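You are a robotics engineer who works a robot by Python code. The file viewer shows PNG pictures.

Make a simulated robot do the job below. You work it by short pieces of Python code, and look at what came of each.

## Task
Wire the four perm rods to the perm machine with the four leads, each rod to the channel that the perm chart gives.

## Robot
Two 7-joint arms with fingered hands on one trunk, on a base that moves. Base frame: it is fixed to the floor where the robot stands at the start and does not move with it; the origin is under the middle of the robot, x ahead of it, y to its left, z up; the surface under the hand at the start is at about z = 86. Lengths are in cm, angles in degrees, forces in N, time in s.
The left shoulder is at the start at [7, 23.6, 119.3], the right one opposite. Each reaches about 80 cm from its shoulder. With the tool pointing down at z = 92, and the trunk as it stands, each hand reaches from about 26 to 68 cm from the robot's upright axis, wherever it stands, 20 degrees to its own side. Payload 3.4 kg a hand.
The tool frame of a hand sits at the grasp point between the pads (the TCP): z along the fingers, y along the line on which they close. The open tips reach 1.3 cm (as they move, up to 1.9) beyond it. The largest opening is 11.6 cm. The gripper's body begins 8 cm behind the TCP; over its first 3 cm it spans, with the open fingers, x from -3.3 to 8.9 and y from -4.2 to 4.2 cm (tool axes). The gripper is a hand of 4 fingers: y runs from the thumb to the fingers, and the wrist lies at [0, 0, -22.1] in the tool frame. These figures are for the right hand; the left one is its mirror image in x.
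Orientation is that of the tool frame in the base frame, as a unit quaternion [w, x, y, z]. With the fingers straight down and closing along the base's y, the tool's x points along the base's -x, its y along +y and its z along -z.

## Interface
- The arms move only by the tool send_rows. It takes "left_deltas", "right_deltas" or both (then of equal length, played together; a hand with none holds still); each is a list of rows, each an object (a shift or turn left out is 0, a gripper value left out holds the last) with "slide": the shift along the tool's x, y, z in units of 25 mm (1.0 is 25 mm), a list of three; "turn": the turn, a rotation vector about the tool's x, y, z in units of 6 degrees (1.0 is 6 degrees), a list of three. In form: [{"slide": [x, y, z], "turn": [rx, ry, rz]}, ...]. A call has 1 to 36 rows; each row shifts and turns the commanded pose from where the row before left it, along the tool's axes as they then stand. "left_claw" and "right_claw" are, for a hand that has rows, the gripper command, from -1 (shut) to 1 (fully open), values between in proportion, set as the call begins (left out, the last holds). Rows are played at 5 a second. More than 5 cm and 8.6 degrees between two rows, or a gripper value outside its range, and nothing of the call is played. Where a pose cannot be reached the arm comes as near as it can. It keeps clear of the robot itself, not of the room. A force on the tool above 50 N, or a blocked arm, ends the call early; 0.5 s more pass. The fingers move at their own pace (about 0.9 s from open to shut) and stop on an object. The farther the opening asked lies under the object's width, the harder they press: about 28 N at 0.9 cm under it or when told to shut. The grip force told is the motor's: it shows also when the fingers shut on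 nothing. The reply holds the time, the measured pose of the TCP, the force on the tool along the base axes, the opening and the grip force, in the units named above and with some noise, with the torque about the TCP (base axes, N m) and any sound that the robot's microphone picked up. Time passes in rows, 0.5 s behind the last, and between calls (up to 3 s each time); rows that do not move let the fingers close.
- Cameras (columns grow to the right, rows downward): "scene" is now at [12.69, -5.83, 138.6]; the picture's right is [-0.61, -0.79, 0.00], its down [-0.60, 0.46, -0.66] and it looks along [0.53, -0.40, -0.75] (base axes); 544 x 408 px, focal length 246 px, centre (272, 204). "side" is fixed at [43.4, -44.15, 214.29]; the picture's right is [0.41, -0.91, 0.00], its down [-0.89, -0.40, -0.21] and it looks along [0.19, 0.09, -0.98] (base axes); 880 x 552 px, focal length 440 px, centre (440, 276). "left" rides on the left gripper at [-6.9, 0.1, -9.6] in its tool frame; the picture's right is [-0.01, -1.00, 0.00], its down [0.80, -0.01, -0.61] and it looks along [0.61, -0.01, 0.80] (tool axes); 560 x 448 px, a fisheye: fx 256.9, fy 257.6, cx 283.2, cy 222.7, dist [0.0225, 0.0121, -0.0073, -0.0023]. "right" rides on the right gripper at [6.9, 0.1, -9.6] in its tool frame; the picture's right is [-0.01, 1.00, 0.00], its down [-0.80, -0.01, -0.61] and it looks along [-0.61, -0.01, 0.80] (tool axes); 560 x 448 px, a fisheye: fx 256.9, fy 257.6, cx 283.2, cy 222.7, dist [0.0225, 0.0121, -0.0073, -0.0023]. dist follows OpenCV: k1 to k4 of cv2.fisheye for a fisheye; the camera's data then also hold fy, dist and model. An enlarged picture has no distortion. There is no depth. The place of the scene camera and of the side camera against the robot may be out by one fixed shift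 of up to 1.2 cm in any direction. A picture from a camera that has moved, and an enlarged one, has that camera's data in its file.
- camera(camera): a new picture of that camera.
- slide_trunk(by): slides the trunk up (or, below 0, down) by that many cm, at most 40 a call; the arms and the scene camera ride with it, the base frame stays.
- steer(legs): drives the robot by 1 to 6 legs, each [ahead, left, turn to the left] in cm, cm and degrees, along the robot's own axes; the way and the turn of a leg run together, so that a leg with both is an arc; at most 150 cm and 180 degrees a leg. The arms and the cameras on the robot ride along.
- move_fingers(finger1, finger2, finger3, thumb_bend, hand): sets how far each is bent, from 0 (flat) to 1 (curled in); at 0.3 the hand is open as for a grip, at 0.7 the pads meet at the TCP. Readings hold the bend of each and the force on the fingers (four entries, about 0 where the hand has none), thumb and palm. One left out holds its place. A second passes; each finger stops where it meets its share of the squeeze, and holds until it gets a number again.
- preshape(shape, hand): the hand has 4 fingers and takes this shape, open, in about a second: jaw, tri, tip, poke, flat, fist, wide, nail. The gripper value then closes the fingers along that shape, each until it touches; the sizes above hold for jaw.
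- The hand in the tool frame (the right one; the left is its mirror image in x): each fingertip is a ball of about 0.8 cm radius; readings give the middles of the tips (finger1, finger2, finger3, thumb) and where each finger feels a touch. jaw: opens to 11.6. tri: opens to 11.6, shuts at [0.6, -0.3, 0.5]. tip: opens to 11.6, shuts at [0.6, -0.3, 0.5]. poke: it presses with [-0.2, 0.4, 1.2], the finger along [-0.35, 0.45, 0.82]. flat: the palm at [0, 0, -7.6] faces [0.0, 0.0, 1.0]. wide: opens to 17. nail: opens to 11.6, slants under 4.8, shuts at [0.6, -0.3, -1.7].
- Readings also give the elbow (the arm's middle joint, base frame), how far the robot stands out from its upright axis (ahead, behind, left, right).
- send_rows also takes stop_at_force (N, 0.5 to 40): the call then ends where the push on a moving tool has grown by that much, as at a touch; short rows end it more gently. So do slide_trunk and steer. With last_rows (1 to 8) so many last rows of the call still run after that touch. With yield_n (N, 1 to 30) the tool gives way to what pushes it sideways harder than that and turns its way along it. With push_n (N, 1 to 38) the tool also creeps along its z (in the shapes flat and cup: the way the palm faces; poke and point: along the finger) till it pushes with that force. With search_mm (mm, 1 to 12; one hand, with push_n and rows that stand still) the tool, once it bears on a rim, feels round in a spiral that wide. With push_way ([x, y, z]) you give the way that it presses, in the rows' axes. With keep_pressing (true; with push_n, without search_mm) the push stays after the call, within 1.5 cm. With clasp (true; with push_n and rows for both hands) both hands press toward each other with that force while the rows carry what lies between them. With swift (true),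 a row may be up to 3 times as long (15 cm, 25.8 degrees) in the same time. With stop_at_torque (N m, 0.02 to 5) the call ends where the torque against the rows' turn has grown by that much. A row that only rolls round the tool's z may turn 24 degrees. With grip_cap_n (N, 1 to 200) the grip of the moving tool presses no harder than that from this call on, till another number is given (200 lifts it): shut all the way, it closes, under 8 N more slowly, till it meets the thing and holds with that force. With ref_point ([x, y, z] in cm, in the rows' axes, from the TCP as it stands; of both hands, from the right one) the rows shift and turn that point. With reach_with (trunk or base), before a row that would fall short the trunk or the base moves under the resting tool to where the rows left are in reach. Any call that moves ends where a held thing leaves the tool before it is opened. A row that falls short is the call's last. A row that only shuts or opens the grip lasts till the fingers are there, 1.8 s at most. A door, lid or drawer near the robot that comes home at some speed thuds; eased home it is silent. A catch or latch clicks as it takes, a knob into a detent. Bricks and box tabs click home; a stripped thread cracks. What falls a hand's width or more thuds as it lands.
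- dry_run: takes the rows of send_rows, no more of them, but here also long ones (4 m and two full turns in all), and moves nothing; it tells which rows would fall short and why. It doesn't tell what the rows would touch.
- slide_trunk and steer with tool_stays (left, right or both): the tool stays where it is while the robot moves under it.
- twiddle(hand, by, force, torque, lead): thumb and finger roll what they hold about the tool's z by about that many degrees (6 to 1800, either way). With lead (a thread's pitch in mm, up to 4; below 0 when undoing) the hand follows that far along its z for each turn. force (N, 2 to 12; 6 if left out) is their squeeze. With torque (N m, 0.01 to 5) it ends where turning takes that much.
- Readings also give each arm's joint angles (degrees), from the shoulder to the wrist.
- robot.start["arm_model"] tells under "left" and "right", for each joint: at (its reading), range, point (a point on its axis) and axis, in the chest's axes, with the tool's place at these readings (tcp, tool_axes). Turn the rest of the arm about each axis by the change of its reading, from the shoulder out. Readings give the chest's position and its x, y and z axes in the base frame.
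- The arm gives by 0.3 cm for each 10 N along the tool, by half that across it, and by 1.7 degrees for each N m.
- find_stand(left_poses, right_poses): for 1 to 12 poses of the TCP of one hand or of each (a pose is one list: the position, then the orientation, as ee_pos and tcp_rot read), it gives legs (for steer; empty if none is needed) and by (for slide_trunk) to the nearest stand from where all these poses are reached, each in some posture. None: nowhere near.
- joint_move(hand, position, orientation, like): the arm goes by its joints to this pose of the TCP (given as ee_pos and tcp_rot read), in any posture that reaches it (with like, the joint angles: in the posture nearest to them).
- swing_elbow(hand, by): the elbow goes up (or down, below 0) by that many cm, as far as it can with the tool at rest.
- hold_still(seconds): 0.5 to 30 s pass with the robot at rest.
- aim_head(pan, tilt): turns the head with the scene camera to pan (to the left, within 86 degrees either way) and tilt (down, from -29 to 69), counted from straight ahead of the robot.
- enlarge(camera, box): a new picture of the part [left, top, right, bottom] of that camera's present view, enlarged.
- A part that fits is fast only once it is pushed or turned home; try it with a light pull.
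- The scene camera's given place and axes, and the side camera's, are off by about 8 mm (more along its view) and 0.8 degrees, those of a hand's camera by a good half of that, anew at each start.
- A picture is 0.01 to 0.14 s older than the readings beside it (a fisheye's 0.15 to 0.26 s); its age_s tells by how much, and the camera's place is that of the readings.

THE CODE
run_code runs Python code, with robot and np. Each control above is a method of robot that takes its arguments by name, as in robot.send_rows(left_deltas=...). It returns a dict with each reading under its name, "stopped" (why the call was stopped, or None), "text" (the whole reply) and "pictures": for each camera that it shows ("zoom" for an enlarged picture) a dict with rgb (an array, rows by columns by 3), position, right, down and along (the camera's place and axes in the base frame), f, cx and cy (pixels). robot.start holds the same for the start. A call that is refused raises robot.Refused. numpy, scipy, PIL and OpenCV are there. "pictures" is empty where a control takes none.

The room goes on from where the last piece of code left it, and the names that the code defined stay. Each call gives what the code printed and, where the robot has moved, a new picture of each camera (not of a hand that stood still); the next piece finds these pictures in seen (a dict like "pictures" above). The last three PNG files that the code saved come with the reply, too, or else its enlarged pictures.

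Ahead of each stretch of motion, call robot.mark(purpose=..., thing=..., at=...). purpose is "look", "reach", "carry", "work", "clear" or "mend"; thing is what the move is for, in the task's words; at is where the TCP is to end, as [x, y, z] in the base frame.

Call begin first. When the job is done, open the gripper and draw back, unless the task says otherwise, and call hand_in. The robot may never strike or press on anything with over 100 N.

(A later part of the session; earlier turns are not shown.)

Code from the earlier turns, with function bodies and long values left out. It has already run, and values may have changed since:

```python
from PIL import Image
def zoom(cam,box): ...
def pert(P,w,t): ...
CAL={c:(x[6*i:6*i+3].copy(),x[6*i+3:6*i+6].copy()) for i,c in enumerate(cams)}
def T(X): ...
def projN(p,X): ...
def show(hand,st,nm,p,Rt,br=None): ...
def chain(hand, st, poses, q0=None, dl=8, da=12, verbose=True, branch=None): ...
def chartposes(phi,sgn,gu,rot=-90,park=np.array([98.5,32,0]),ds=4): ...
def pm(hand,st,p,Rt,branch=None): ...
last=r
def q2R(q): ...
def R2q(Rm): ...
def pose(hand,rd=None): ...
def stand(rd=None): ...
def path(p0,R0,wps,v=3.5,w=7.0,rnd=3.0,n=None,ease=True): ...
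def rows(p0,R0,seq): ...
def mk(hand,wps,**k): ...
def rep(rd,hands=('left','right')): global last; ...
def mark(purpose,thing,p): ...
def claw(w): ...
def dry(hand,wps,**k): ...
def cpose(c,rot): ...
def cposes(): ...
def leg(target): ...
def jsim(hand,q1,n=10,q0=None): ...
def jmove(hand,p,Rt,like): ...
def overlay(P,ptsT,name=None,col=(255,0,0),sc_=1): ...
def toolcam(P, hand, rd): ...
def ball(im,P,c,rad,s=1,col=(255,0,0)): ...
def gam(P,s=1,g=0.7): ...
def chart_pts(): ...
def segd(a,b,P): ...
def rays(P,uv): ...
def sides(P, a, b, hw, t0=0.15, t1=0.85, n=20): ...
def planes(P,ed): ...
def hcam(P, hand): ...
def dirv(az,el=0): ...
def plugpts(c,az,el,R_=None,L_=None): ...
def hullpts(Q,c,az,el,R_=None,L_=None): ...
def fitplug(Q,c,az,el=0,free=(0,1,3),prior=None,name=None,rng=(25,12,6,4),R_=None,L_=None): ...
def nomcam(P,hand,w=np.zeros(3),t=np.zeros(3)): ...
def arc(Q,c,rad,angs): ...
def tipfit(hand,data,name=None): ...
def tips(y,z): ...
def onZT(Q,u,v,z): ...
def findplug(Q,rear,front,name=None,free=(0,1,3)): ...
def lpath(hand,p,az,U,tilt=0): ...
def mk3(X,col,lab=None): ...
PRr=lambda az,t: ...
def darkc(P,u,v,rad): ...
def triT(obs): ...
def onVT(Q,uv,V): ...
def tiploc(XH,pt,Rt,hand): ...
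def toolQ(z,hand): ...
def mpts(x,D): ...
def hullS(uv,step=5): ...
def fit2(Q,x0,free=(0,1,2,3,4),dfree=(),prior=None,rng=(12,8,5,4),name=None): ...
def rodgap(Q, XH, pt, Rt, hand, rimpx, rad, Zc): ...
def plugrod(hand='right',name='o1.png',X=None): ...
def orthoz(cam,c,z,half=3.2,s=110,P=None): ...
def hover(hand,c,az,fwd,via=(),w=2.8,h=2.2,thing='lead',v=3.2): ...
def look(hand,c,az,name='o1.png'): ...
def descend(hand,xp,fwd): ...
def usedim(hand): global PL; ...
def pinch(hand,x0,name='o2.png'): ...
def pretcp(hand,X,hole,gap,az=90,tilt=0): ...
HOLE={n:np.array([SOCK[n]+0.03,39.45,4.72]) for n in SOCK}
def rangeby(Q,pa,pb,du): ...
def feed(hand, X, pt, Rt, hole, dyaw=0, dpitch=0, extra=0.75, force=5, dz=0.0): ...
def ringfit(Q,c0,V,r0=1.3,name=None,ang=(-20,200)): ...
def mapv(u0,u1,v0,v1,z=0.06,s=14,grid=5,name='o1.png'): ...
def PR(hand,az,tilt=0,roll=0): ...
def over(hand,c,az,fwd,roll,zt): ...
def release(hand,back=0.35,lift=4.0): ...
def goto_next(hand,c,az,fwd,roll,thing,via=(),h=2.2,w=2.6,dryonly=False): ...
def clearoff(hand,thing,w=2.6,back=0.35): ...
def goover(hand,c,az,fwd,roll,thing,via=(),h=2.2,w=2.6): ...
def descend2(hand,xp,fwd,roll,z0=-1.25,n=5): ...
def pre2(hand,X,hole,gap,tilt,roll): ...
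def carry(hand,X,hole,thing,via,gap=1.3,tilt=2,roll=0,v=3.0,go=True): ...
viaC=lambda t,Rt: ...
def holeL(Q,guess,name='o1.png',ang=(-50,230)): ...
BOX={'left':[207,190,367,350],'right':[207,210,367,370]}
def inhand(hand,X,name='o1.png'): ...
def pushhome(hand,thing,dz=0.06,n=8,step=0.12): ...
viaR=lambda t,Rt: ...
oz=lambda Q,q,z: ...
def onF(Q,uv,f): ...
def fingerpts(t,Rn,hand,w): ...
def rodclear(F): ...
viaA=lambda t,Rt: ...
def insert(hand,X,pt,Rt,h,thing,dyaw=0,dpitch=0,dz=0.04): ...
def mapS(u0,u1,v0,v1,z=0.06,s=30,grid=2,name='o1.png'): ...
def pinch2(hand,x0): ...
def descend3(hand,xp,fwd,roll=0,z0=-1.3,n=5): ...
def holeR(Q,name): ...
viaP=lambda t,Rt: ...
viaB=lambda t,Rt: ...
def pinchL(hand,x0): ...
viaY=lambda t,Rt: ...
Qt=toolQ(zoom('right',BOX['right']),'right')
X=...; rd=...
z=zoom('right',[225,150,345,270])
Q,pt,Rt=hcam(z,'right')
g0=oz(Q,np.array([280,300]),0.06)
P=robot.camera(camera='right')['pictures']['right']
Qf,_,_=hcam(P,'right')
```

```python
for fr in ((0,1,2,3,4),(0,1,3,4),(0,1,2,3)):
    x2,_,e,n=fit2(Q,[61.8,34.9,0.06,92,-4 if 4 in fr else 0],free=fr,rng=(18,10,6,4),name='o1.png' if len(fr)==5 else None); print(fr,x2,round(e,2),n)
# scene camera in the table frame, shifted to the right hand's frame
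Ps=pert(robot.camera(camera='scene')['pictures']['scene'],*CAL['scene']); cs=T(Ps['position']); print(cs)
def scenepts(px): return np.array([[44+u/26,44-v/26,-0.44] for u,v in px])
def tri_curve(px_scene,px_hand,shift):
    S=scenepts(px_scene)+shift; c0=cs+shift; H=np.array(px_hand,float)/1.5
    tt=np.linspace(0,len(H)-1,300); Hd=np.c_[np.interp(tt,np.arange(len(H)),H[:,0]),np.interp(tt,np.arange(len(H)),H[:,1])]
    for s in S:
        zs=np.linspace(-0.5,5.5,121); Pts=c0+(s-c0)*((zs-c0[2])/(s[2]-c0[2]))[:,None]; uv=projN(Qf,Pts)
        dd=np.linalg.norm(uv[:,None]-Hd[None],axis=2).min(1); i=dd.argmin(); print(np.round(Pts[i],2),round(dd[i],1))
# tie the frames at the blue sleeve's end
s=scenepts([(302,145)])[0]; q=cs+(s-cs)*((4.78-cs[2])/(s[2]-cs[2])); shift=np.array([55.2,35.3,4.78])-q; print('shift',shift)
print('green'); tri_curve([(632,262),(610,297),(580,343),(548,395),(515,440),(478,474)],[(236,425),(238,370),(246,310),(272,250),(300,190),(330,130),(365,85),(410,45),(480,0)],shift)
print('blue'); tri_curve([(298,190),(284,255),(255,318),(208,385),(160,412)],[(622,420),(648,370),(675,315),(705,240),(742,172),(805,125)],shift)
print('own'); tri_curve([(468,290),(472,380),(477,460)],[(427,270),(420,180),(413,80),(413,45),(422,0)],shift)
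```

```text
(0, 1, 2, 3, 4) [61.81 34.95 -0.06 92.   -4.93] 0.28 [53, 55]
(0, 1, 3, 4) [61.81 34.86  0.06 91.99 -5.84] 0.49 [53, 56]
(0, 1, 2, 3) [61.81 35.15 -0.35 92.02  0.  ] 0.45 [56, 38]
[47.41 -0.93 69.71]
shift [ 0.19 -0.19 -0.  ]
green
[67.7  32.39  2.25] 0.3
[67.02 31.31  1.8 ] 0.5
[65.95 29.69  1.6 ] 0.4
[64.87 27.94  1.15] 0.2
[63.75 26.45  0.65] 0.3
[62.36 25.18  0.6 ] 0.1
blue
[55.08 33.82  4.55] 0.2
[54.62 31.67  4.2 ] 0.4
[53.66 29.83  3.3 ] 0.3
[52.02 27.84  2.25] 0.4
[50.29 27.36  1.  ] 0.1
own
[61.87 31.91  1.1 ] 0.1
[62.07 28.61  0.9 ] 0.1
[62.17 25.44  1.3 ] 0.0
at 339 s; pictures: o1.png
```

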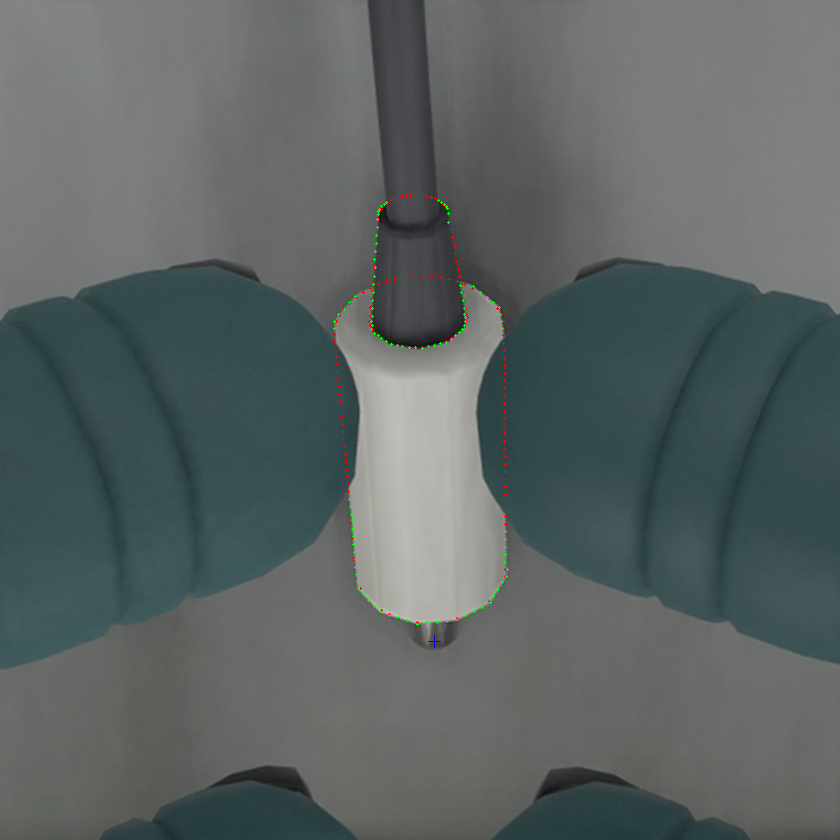

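```python
p,Rm=pose('right'); Rn=PR('right',92,-8,0)
def tcp_for(q,Rn,hand='right',up=1.78):
    sg=-1 if hand=='right' else 1; M=np.array([[sg,0,0],[0,-sg,0],[0,0,-1.]]); return np.array(q)-Rn@M@np.array([1.9,0,up])
off=(p-pt)*0.5
t=tcp_for([61.93,31.1,0.5],Rn)+off; print(t,off)
mark('mend','fourth lead, cord behind the rod plug',t)
rw=mk('right',[(t+[0,0,3.0],Rn),(t,Rn)],v=1.2,w=4,rnd=0.8)
rd=rep(robot.send_rows(right_deltas=rw+[{}],right_claw=claw(1.8)),hands=('right',))
z=zoom('right',[197,160,377,340]); Image.fromarray(gam(z,1.5)).save('o1.png')
Qt=toolQ(z,'right')
x,_,e,n=fit2(Qt,[5.6,0,2.0,0,3],prior={2:.4,4:8},rng=(25,12,6,4),name='o2.png'); print(x,e,n)
```

```text
[61.9  29.04 -0.94] [-0.11  0.07  0.05]
t 340.6 stopped: None
  right p [61.97 28.99 -0.92] z [ 0.   -0.14 -0.99] x [ 0.03 -0.99  0.14] F [ 0.32  0.55 -0.2 ] w 1.82 g 0.1 
     q [  59   32 -106   73   78  -58  -40] elb [80. 16. 40.] ff [0.0, 0.0, 0.1, 0.1, 0.0, 0.0]
  > right joints allow a turn about the tool's z of: [220.0, -130.0]
[ 5.93 -0.09  1.71  1.33  8.63] 0.24279311353531371 [63, 40]
at 341 s; pictures: scene, right, side, o1.png, o2.png
```

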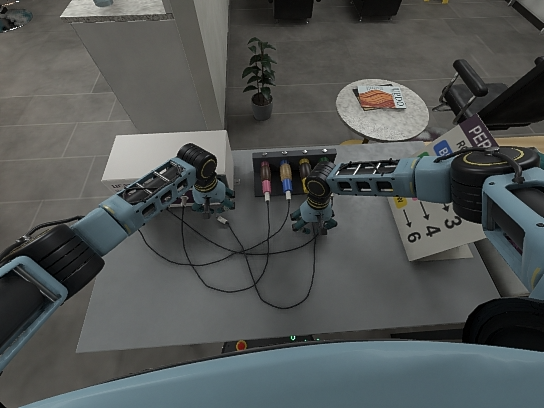

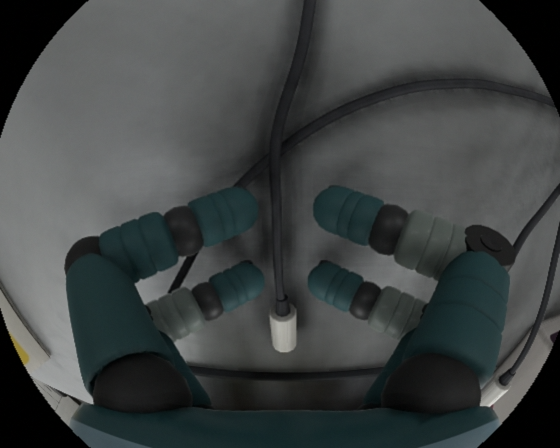

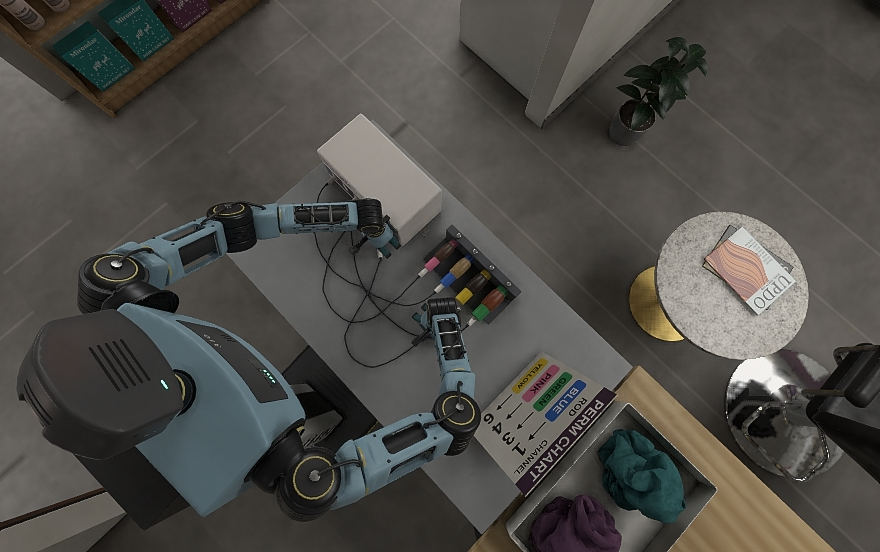

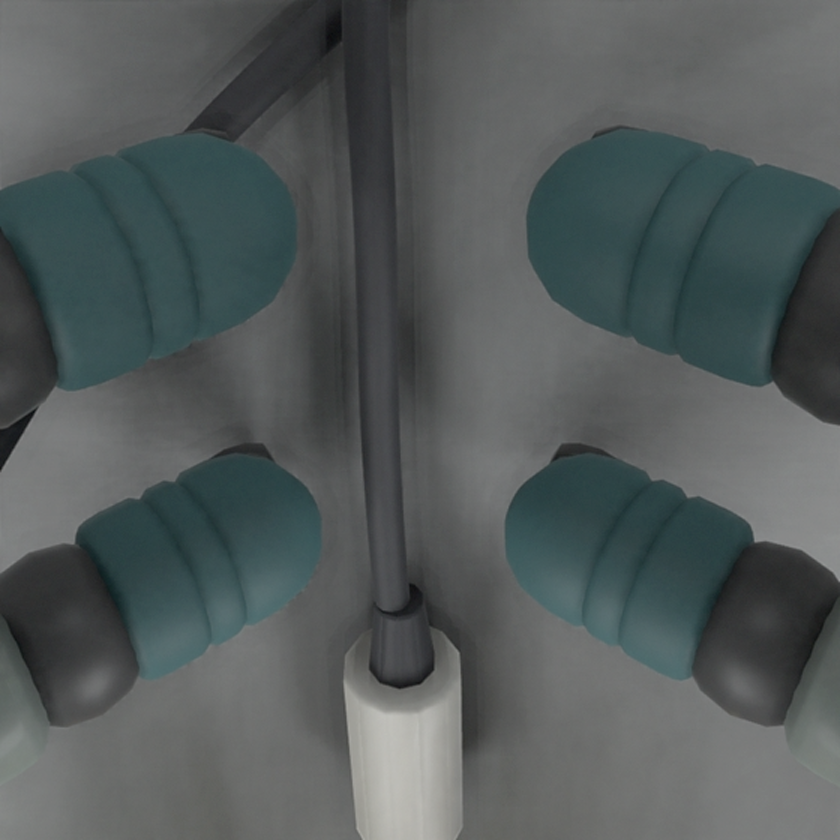

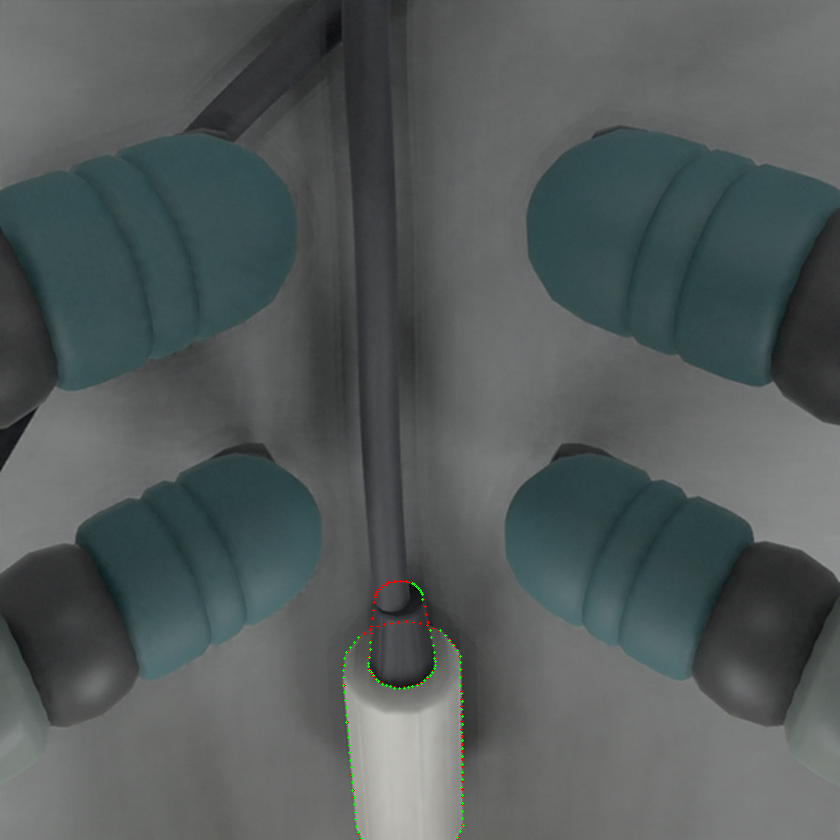

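```python
p,Rm=pose('right')
rep(robot.send_rows(right_deltas=rows(p,Rm,[(p+[0.15,0,-0.3],Rm)])+[{}]*4,right_claw=-1,grip_cap_n=8),hands=('right',))
z=zoom('right',[197,160,377,340]); Image.fromarray(gam(z,1.5)).save('o1.png')
if min(last['right_finger forces'][1:3])>0.8:
    p,Rm=pose('right'); t=p+[-1.6,-3.7,0.6]
    mark('mend','fourth lead, draw the rod plug back',t)
    rep(robot.send_rows(right_deltas=mk('right',[(p+[-0.3,-0.7,0.6],Rm),(t,Rm)],v=0.9,rnd=0.5)+[{}]),hands=('right',))
    z=zoom('right',[197,160,377,340]); Image.fromarray(gam(z,1.5)).save('o2.png')
```

```text
t 342.7 stopped: None
  right p [61.9  28.97 -1.08] z [ 0.   -0.14 -0.99] x [ 0.03 -0.99  0.14] F [0.29 0.65 5.2 ] w 0.03 g 8.5 
     q [  59   32 -106   73   77  -58  -40] elb [80. 17. 40.] ff [0.1, 2.0, 2.5, 0.0, 0.0, 0.0]
  > left_mean force: [-0.07, 0.21, 0.07]
  > right_mean force: [-0.2, -0.27, 4.86]
  > right_touch: [-, [-2.24, 0.37, -0.89], [-2.27, -0.51, -0.88], -]
  > right joints allow a turn about the tool's z of: [220.0, -130.0]
t 344.8 stopped: None
  right p [60.56 25.3  -0.71] z [ 0.   -0.14 -0.99] x [ 0.03 -0.99  0.14] F [0.39 0.37 0.7 ] w 0.03 g 3.6 
     q [  59   34 -107   83   72  -58  -31] elb [81. 16. 40.] ff [0.0, 0.0, 0.1, 0.2, 0.0, 0.1]
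  > right joints allow a turn about the tool's z of: [210.0, -140.0]
at 345 s; pictures: scene, right, side, o1.png, o2.png
```

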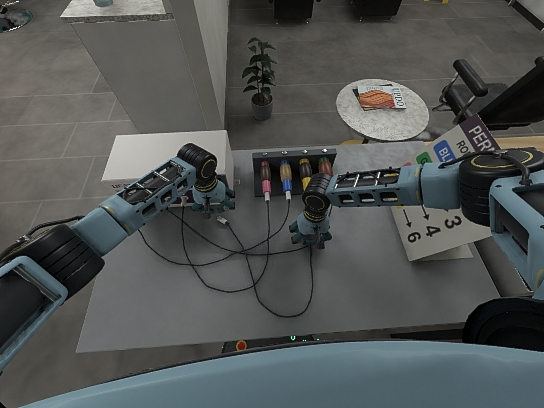

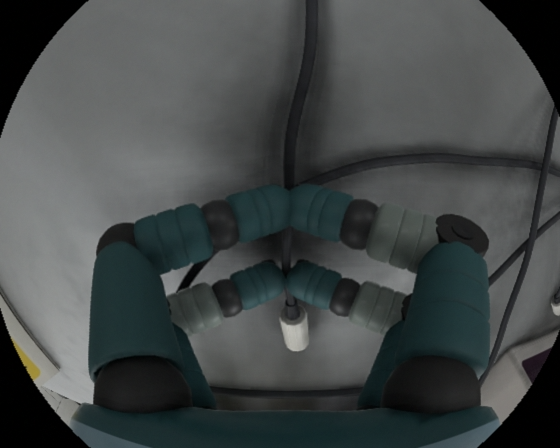

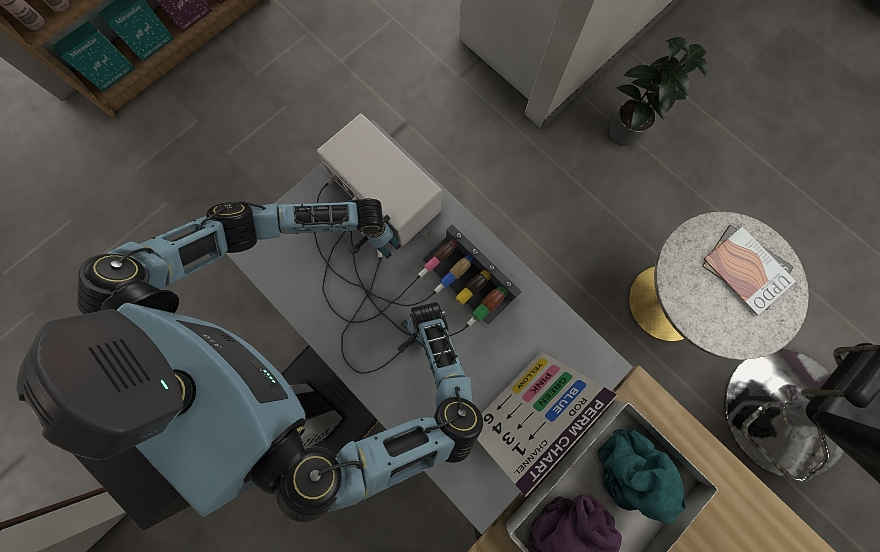

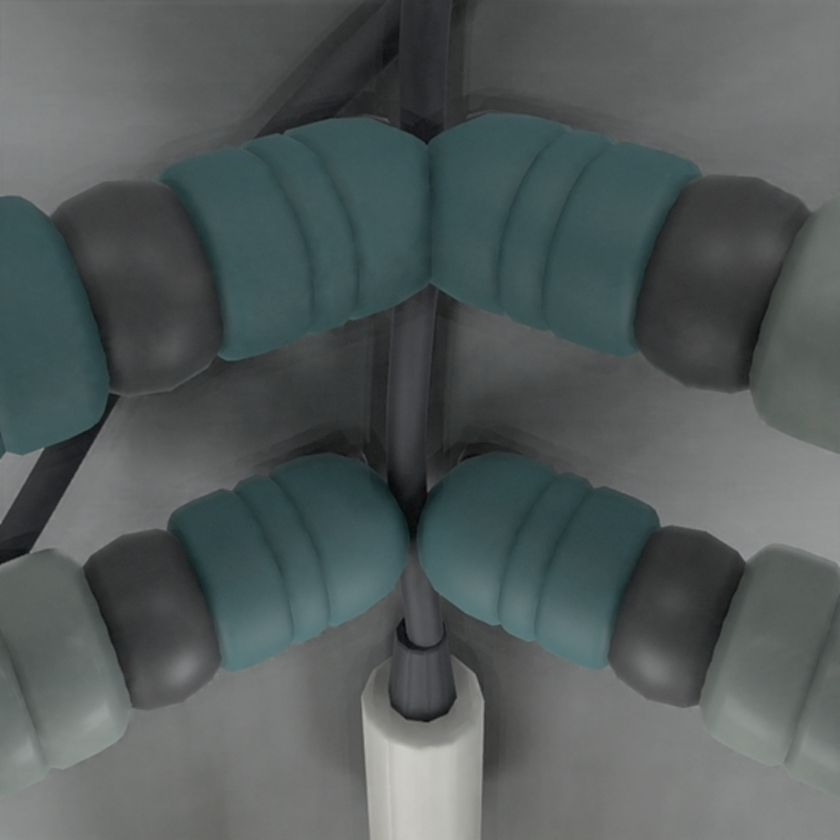

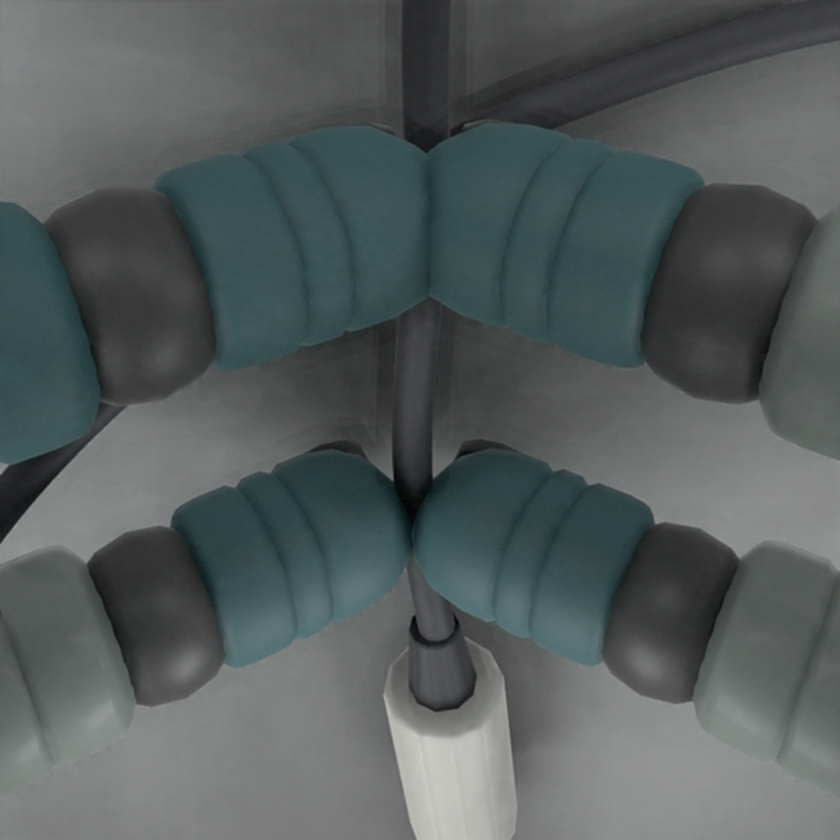

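```python
z=zoom('right',[207,220,367,380]); Q,pt,Rt=hcam(z,'right')
x,_,e,n=fit2(Q,[59.95,31.2,0.2,98,-3],rng=(25,12,6,4),prior={2:.3,4:6},name='o2.png'); print(x,e,n,pt)
if sum(n)>60 and abs(x[1]-31.2)<0.8:
    p,Rm=pose('right'); t,Rn=over('right',x,x[3]-2,2.6,0,1.3)
    mark('mend','fourth lead, rod plug',over('right',x,x[3]-2,2.3,0,-1.5)[0])
    seq=[(p,Rm),(p+[0,0,0.3],Rm)]+path(p+[0,0,0.3],Rm,[(p+[0,0.3,1.9],Rm),(t,Rn)],v=1.1,w=4,rnd=0.7)
    rep(robot.send_rows(right_deltas=rows(p,Rm,seq)+[{},{}],right_claw=claw(2.3)),hands=('right',))
    xp=look('right',x,x[3])
    z=zoom('right',[215,165,355,305]); Q,pt,Rt=hcam(z,'right')
    x,_,e,n=fit2(Q,xp,rng=(16,8,5),name='o2.png'); print(x,e,n,pt)
```

```text
[59.89 31.38  0.12 97.96 -5.73] 0.2902002622774496 [72, 45] [60.6  25.31 -0.87]
t 347.8 stopped: None
  right p [60.   28.77  1.22] z [-0. -0. -1.] x [ 0.1  -0.99  0.  ] F [ 0.44 -0.58  0.5 ] w 2.26 g 0.1 
     q [  62   35 -108   86   66  -56  -30] elb [82. 16. 41.] ff [0.1, 0.0, 0.0, 0.1, 0.0, 0.1]
  > left_mean force: [0.18, -0.05, -0.42]
  > right_mean force: [0.08, 0.06, -0.23]
  > right joints allow a turn about the tool's z of: [260.0, -150.0]
plug [59.71 31.44  0.06 97.8   0.  ] 0.7 [80, 51] tcp(pic) [60.   28.83  1.14]
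[59.69 31.57 -0.09 97.75  0.19] 0.25415826023897997 [92, 54] [60.   28.83  1.14]
at 348 s; pictures: scene, right, side, o1.png, o2.png
```

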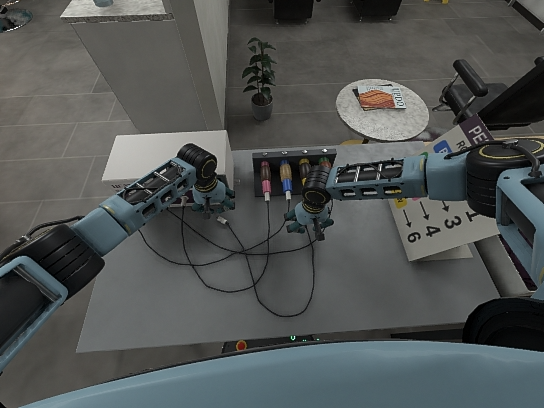

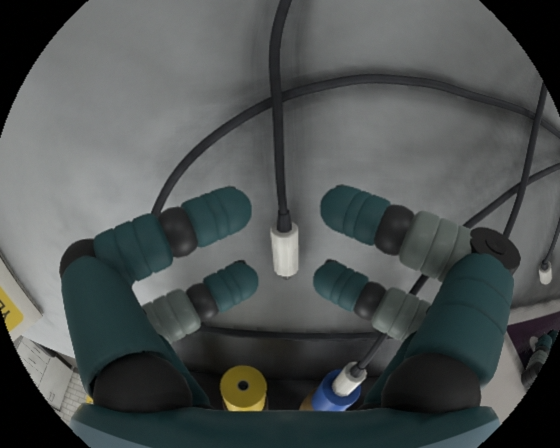

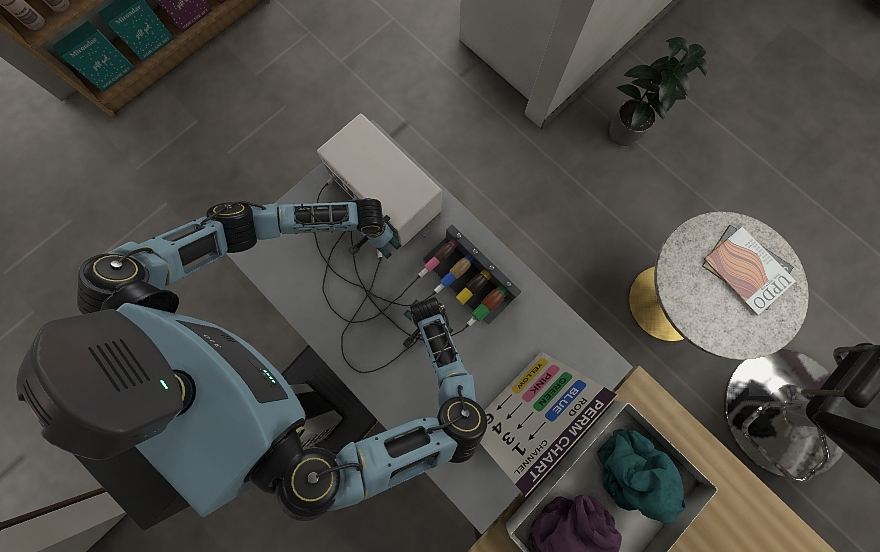

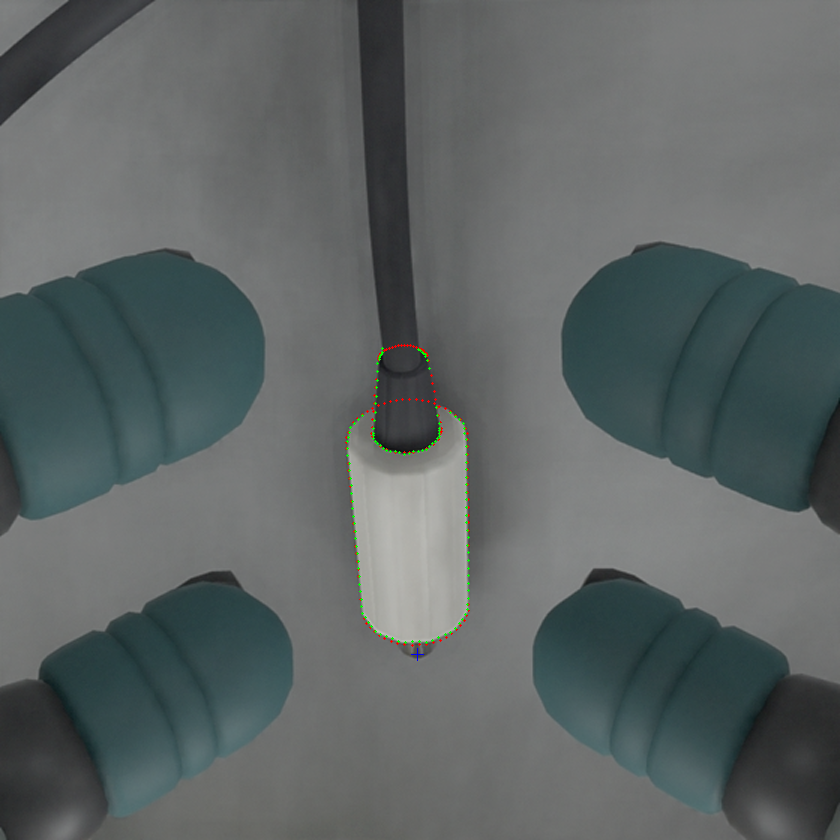

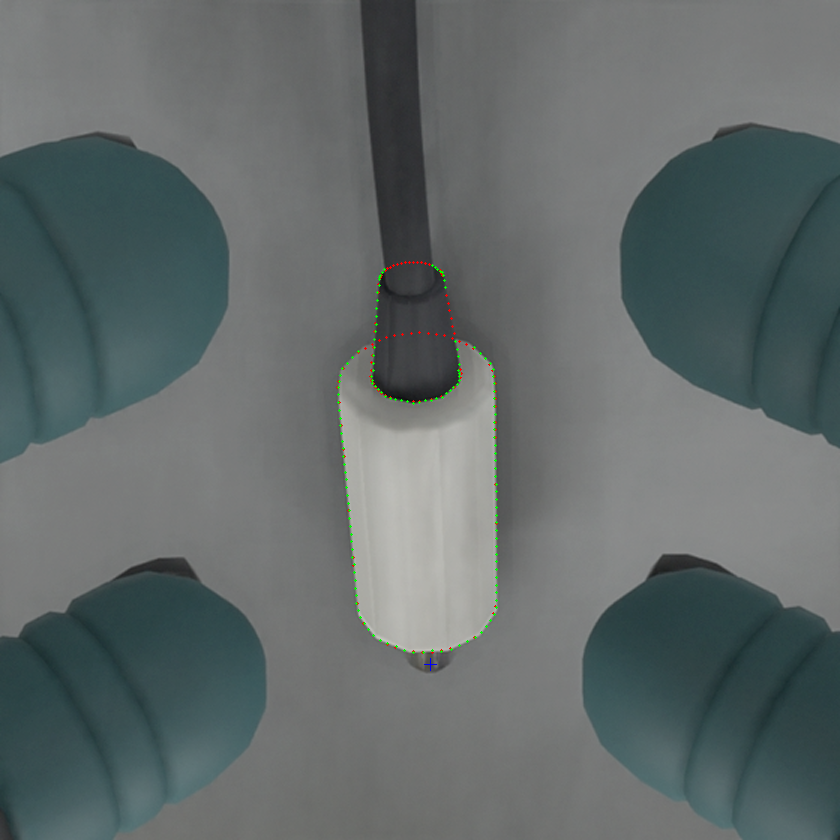

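```python
def pinchF(hand,x0):
    rep(robot.send_rows(**{hand+'_deltas':[{}]*3,hand+'_claw':claw(0.55),'grip_cap_n':7,'push_n':3}),hands=(hand,))
    rd=rep(robot.send_rows(**{hand+'_deltas':[{}]*3,hand+'_claw':claw(0.55),'grip_cap_n':28,'push_n':6}),hands=(hand,))
    if min(rd[hand+'_finger forces'][1:3])<5 or rd[hand+'_grip_force']>2:
        rd=rep(robot.send_rows(**{hand+'_deltas':[{}]*2,'push_n':6}),hands=(hand,))
    z=zoom(hand,BOX[hand]); X,_,e,n=fit2(toolQ(z,hand),x0,prior={0:.5,2:.15,4:8},rng=(16,8,4)); print('in hand',X,round(e,2),n,rd[hand+'_fingertips'])
    return X,(abs(X[0]-x0[0])<0.35 and abs(X[1])<0.3 and 1.33<X[2]<1.8 and abs(X[3])<8 and min(rd[hand+'_finger forces'][1:3])>4.5 and rd[hand+'_grip_force']<3)
def holeR2(Q,pt,name):
    g=projN(Q,HOLE[name]); uv,r_=darkc(Q,g[0],g[1],20); p=pose('right')[0]; V1=39.23+(pt[1]-p[1])*0.5
    h1=onVT(Q,uv,V1); v=h1-Q['position']; d1=np.linalg.norm(v); d2=306*np.sqrt(v[1]/d1)/r_
    h=Q['position']+v/d1*(0.6*d1+0.4*np.clip(d2,d1-0.3,d1+0.3)); print('hole',h1,round(d1,2),round(d2,2),h); return h
def shortcarry(hand,X,hole,thing,mid,tilt=0):
    p,Rm=pose(hand); Xc=X.copy(); Xc[2]=1.35; Xc[4]=1.0; t,Rn=pre2(hand,Xc,hole,1.2,tilt,0); t[2]+=0.12
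    seq=[(p+[0,0,0.6],Rm)]+path(p+[0,0,0.6],Rm,[(p+[0,0,2.2],Rm)]+mid(t,Rn)+[(t,Rn)],v=1.5,w=7,rnd=0.9)
    mark('carry',thing,t+[0,2.1,0]); return rep(robot.send_rows(**{hand+'_deltas':rows(p,Rm,seq)+[{},{}]}),hands=(hand,)),Xc
usedim('right')
p,Rm=pose('right'); Q,pt,Rt=hcam(zoom('right',[197,135,377,315]),'right'); t,Rn=over('right',x,97,2.3,0,0.0); t[:2]+=(p-pt)[:2]
rep(robot.send_rows(right_deltas=mk('right',[(t+[0,0,0.4],Rn),(t+[0,0,-1.3],Rn)],v=0.9,rnd=0.3)),hands=())
rd=rep(robot.send_rows(right_deltas=[{}]*5,push_n=3),hands=('right',))
z=zoom('right',[207,180,367,340]); xt,_,e,n=fit2(toolQ(z,'right'),[2.3,0,1.5,0,0],free=(0,1,3),rng=(20,12,6,4),name='o3.png'); print('at table',xt,round(e,2),n)
if abs(xt[0]-2.3)<0.4 and abs(xt[1])<0.35 and pose('right')[0][2]<-1.38:
    X,ok=pinchF('right',xt); print(ok)
    if ok:
        rd,Xc=shortcarry('right',X,HOLE['yellow'],'fourth lead, plug to the yellow rod',lambda t,Rn:[(t+[-0.2,-1.6,0.2],Rn)])
        X,Q,pt,Rt,tip=inhand('right',Xc,'o3.png')
        if rd['stopped'] is None and X[2]>1.15 and abs(X[4])<6 and abs(X[3])<5 and min(rd['right_finger forces'][1:3])>5:
            h=holeR2(Q,pt,'yellow')
            if np.abs(h-HOLE['yellow']).max()<0.4:
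                d=tiploc(X,pt,Rt,'right')[1]
                X,Q,pt,Rt,tip=insert('right',X,pt,Rt,h,'fourth lead, plug into the yellow rod',dyaw=float(np.degrees(d[0]))*0.7,dpitch=float(np.clip(-np.degrees(d[2])*0.5,-2,2)),dz=0.03)
```

```text
t 349.3 stopped: None
  > right joints allow a turn about the tool's z of: [260.0, -140.0]
t 350.5 stopped: None
  right p [59.84 29.28 -1.51] z [-0.  0. -1.] x [ 0.13 -0.99 -0.  ] F [ 0.66 -0.6   3.8 ] w 2.32 g 0.1 
     q [  59   32 -108   79   66  -53  -33] elb [80. 16. 40.] ff [1.3, 0.3, 0.5, 0.1, 1.3, 0.0]
  > left_mean force: [-0.03, 0.29, 0.08]
  > right_mean force: [0.18, -0.2, 1.0]
  > right_touch: [[2.01, 1.75, -0.85], [-1.64, 1.81, -0.78], [-1.56, -1.73, -0.83], [2.0, -1.79, -0.84]]
  > right joints allow a turn about the tool's z of: [260.0, -140.0]
at table [ 2.11 -0.04  1.5   0.38  0.  ] 0.27 [89, 39]
t 351.9 stopped: stopped in row 3 (right hand): the held thing left the tool; the commanded pose is now the measured one
  right p [59.92 29.28 -1.53] z [-0.    0.01 -1.  ] x [ 0.13 -0.99 -0.01] F [-0.29  0.21  0.3 ] w 0.77 g 7.0 
     q [  59   32 -108   79   65  -53  -33] elb [80. 16. 40.] ff [0.1, 6.1, 6.2, 0.0, 0.0, 0.1]
  > left_mean force: [-0.1, 0.21, 0.06]
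  > right_mean force: [-0.13, 0.04, 2.63]
  > right_touch: [-, [-1.9, 0.69, -1.68], [-1.82, -0.68, -1.7], -]
  > right joints allow a turn about the tool's z of: [260.0, -140.0]
  > stopped in row 3 (right hand): the held thing left the tool; the commanded pose is now the measured one
t 353.2 stopped: None
  right p [59.89 29.3  -1.56] z [-0.    0.01 -1.  ] x [ 0.13 -0.99 -0.01] F [ 0.88 -0.62  7.6 ] w 0.55 g 1.3 
     q [  59   32 -108   79   65  -53  -33] elb [80. 16. 40.] ff [0.1, 9.2, 9.3, 0.1, 1.8, 0.0]
  > left_mean force: [-0.08, 0.12, 0.12]
  > right_mean force: [-0.44, -0.32, 5.22]
  > right_touch: [-, [-1.76, 0.78, -1.43], [-1.78, -0.78, -1.51], [2.08, -0.56, -0.95]]
  > right joints allow a turn about the tool's z of: [260.0, -140.0]
in hand [ 2.15  0.04  1.58  0.35 -1.05] 0.34 [51, 40] [[1.87, 0.86, -1.9], [-1.93, 1.21, -1.8], [-1.94, -1.23, -1.86], [1.9, -0.83, -1.82]]
True
t 354.3 stopped: stopped in row 3 (right hand): the held thing left the tool; the commanded pose is now the measured one
  right p [59.97 29.34 -1.2 ] z [-0.  0. -1.] x [ 0.13 -0.99 -0.  ] F [-0.04  0.09  0.  ] w 0.56 g 0.0 
     q [  59   32 -108   80   65  -54  -33] elb [80. 17. 40.] ff [0.0, 3.4, 3.5, 0.0, 0.1, 0.0]
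  > right_touch: [-, [-1.92, 0.77, -1.51], [-1.75, -0.71, -1.42], -]
  > right joints allow a turn about the tool's z of: [260.0, -140.0]
  > stopped in row 3 (right hand): the held thing left the tool; the commanded pose is now the measured one
in hand [ 2.16  0.02  1.35  0.5  -2.65] 0.38 [54, 36] tcp [59.92 29.4  -1.29] tip [59.29 33.9  -0.03] [-0.14  0.99 -0.04]
at 354 s; pictures: scene, right, side, o3.png
```

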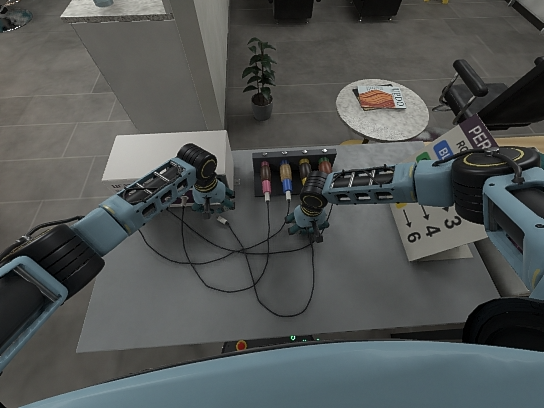

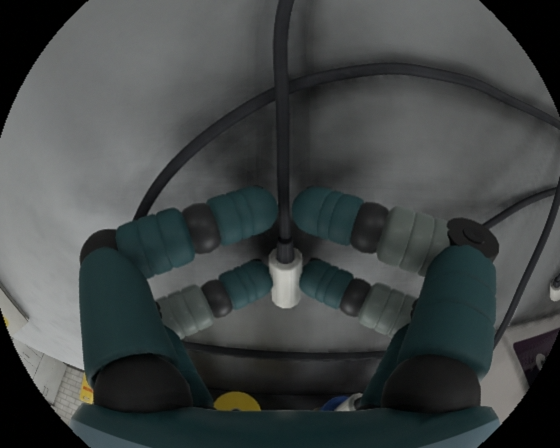

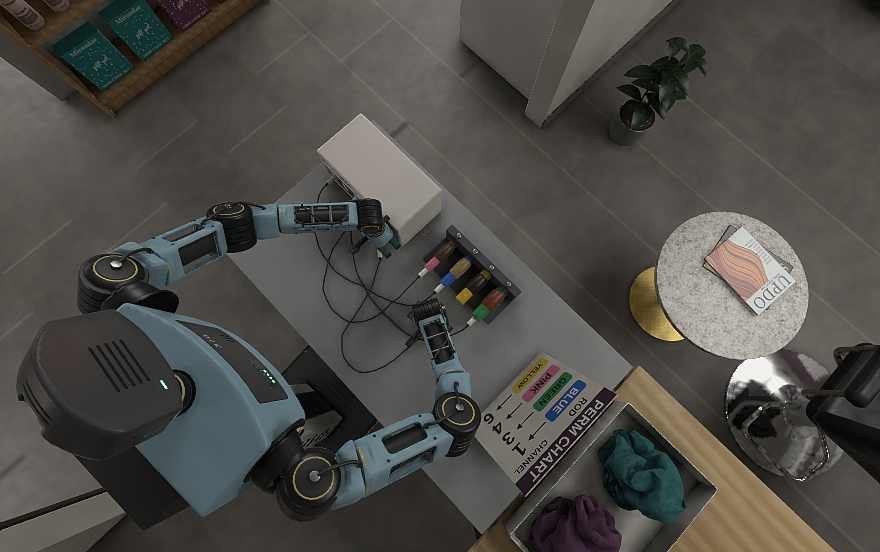

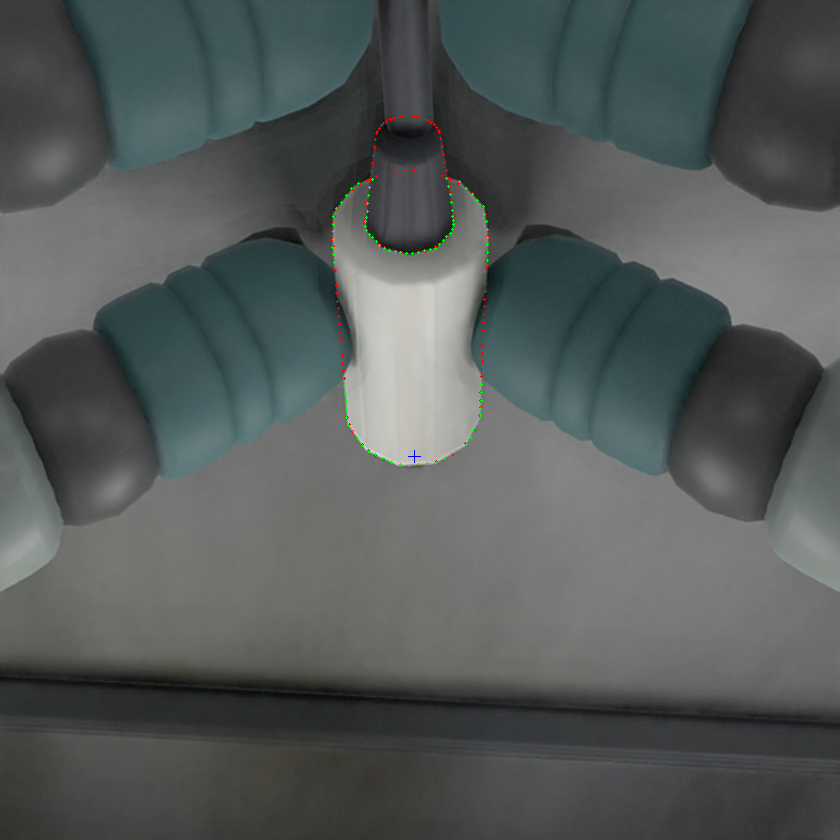

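```python
rd=rep(robot.send_rows(right_deltas=[{}]*2),hands=('right',)); print(rd['right_fingertips'])
if min(rd['right_finger forces'][1:3])>5:
    rd,Xc=shortcarry('right',X,HOLE['yellow']-[0,0,0.12],'fourth lead, plug to the yellow rod',lambda t,Rn:[(t+[-0.2,-1.6,0.2],Rn)],tilt=1)
    X,Q,pt,Rt,tip=inhand('right',Xc,'o3.png')
    if rd['stopped'] is None and X[2]>1.15 and abs(X[4])<6 and abs(X[3])<5 and min(rd['right_finger forces'][1:3])>5:
        h=holeR2(Q,pt,'yellow')
        if np.abs(h-HOLE['yellow']).max()<0.4:
            d=tiploc(X,pt,Rt,'right')[1]
            X,Q,pt,Rt,tip=insert('right',X,pt,Rt,h,'fourth lead, plug into the yellow rod',dyaw=float(np.degrees(d[0]))*0.7,dpitch=float(np.clip(-np.degrees(d[2])*0.5,-2,2)),dz=0.03)
```

```text
t 355.4 stopped: None
  right p [59.97 29.32 -1.21] z [-0.  0. -1.] x [ 0.13 -0.99 -0.  ] F [-0.68  0.92  0.3 ] w 0.54 g 0.1 
     q [  59   32 -108   80   65  -54  -33] elb [80. 17. 40.] ff [0.1, 7.3, 7.3, 0.0, 0.0, 0.0]
  > left_mean force: [0.27, 0.15, 0.0]
  > right_mean force: [-0.07, -0.33, 0.25]
  > right_touch: [-, [-1.86, 0.68, -1.44], [-1.8, -0.72, -1.57], -]
  > right joints allow a turn about the tool's z of: [260.0, -140.0]
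[[1.92, 1.14, -1.74], [-1.9, 1.19, -1.58], [-1.87, -1.2, -1.61], [1.89, -1.12, -1.79]]
t 357.5 stopped: None
  right p [61.64 33.41  3.31] z [-0.    0.02 -1.  ] x [-0.01 -1.   -0.02] F [-0.71 -0.38 -0.2 ] w 0.54 g 0.0 
     q [  64   36 -103   81   70  -58  -32] elb [82. 17. 42.] ff [0.1, 12.7, 12.9, 0.0, 0.0, 0.0]
  > left_mean force: [0.02, 0.18, -0.06]
  > right_mean force: [0.33, -0.62, -0.26]
  > right_touch: [-, [-1.99, 0.72, -1.67], [-1.82, -0.76, -1.66], -]
  > right joints allow a turn about the tool's z of: [210.0, -140.0]
in hand [ 2.16  0.02  1.39  0.5  -2.16] 0.28 [36, 56] tcp [61.74 33.43  3.3 ] tip [61.74 37.96  4.69] [-0.    1.   -0.02]
hole [61.69 39.24  4.84] 14.67 15.35 [61.69 39.34  4.78]
shift [-0.05  1.38  0.12]
t 360.2 stopped: stopped in row 10 (right hand): the force on the tool changed by as much as was asked; the commanded pose now lies on the row's line, as far along as the tool got
  right p [61.71 35.22  3.45] z [-0.    0.03 -1.  ] x [-0.01 -1.   -0.03] F [ 0.82 -1.29 -0.3 ] w 0.52 g 0.0 
     q [  64   34 -102   77   71  -59  -34] elb [81. 17. 42.] ff [0.0, 16.7, 17.2, 0.0, 0.1, 0.0]
  > right_touch: [-, [-1.87, 0.64, -1.56], [-1.93, -0.72, -1.55], -]
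  > right joints allow a turn about the tool's z of: [250.0, -140.0]
  > stopped in row 10 (right hand): the force on the tool changed by as much as was asked; the commanded pose now lies on the row's line, as far along as the tool got
in hand [ 2.13  0.02  1.39  0.13 -3.95] 0.27 [44, 54] tcp [61.66 35.31  3.32] tip [61.68 39.79  4.68] [ 0.01  1.   -0.04]
depth [-0.01  0.45 -0.1 ]
t 362.5 stopped: None
  right p [61.69 35.85  3.41] z [ 0.    0.03 -1.  ] x [-0.01 -1.   -0.03] F [  0.29 -10.72  -0.3 ] w 0.51 g 0.0 
     q [  63   33 -102   74   72  -59  -36] elb [81. 17. 42.] ff [0.0, 20.7, 20.8, 0.0, 0.1, 0.0]
  > left_mean force: [0.07, -0.27, 0.41]
  > right_mean force: [-9.42, 3.9, -0.41]
  > right_touch: [-, [-1.91, 0.69, -1.64], [-1.78, -0.68, -1.61], -]
  > right joints allow a turn about the tool's z of: [220.0, -130.0]
  > heard: snap
in hand [ 2.05  0.03  1.39  0.55 -3.84] 0.34 [45, 54] tcp [61.62 35.87  3.4 ] tip [61.61 40.27  4.77] [-0.    1.   -0.04]
depth [-0.08  0.93 -0.01]
at 363 s; pictures: scene, right, side, o3.png, o1.png, o2.png
```

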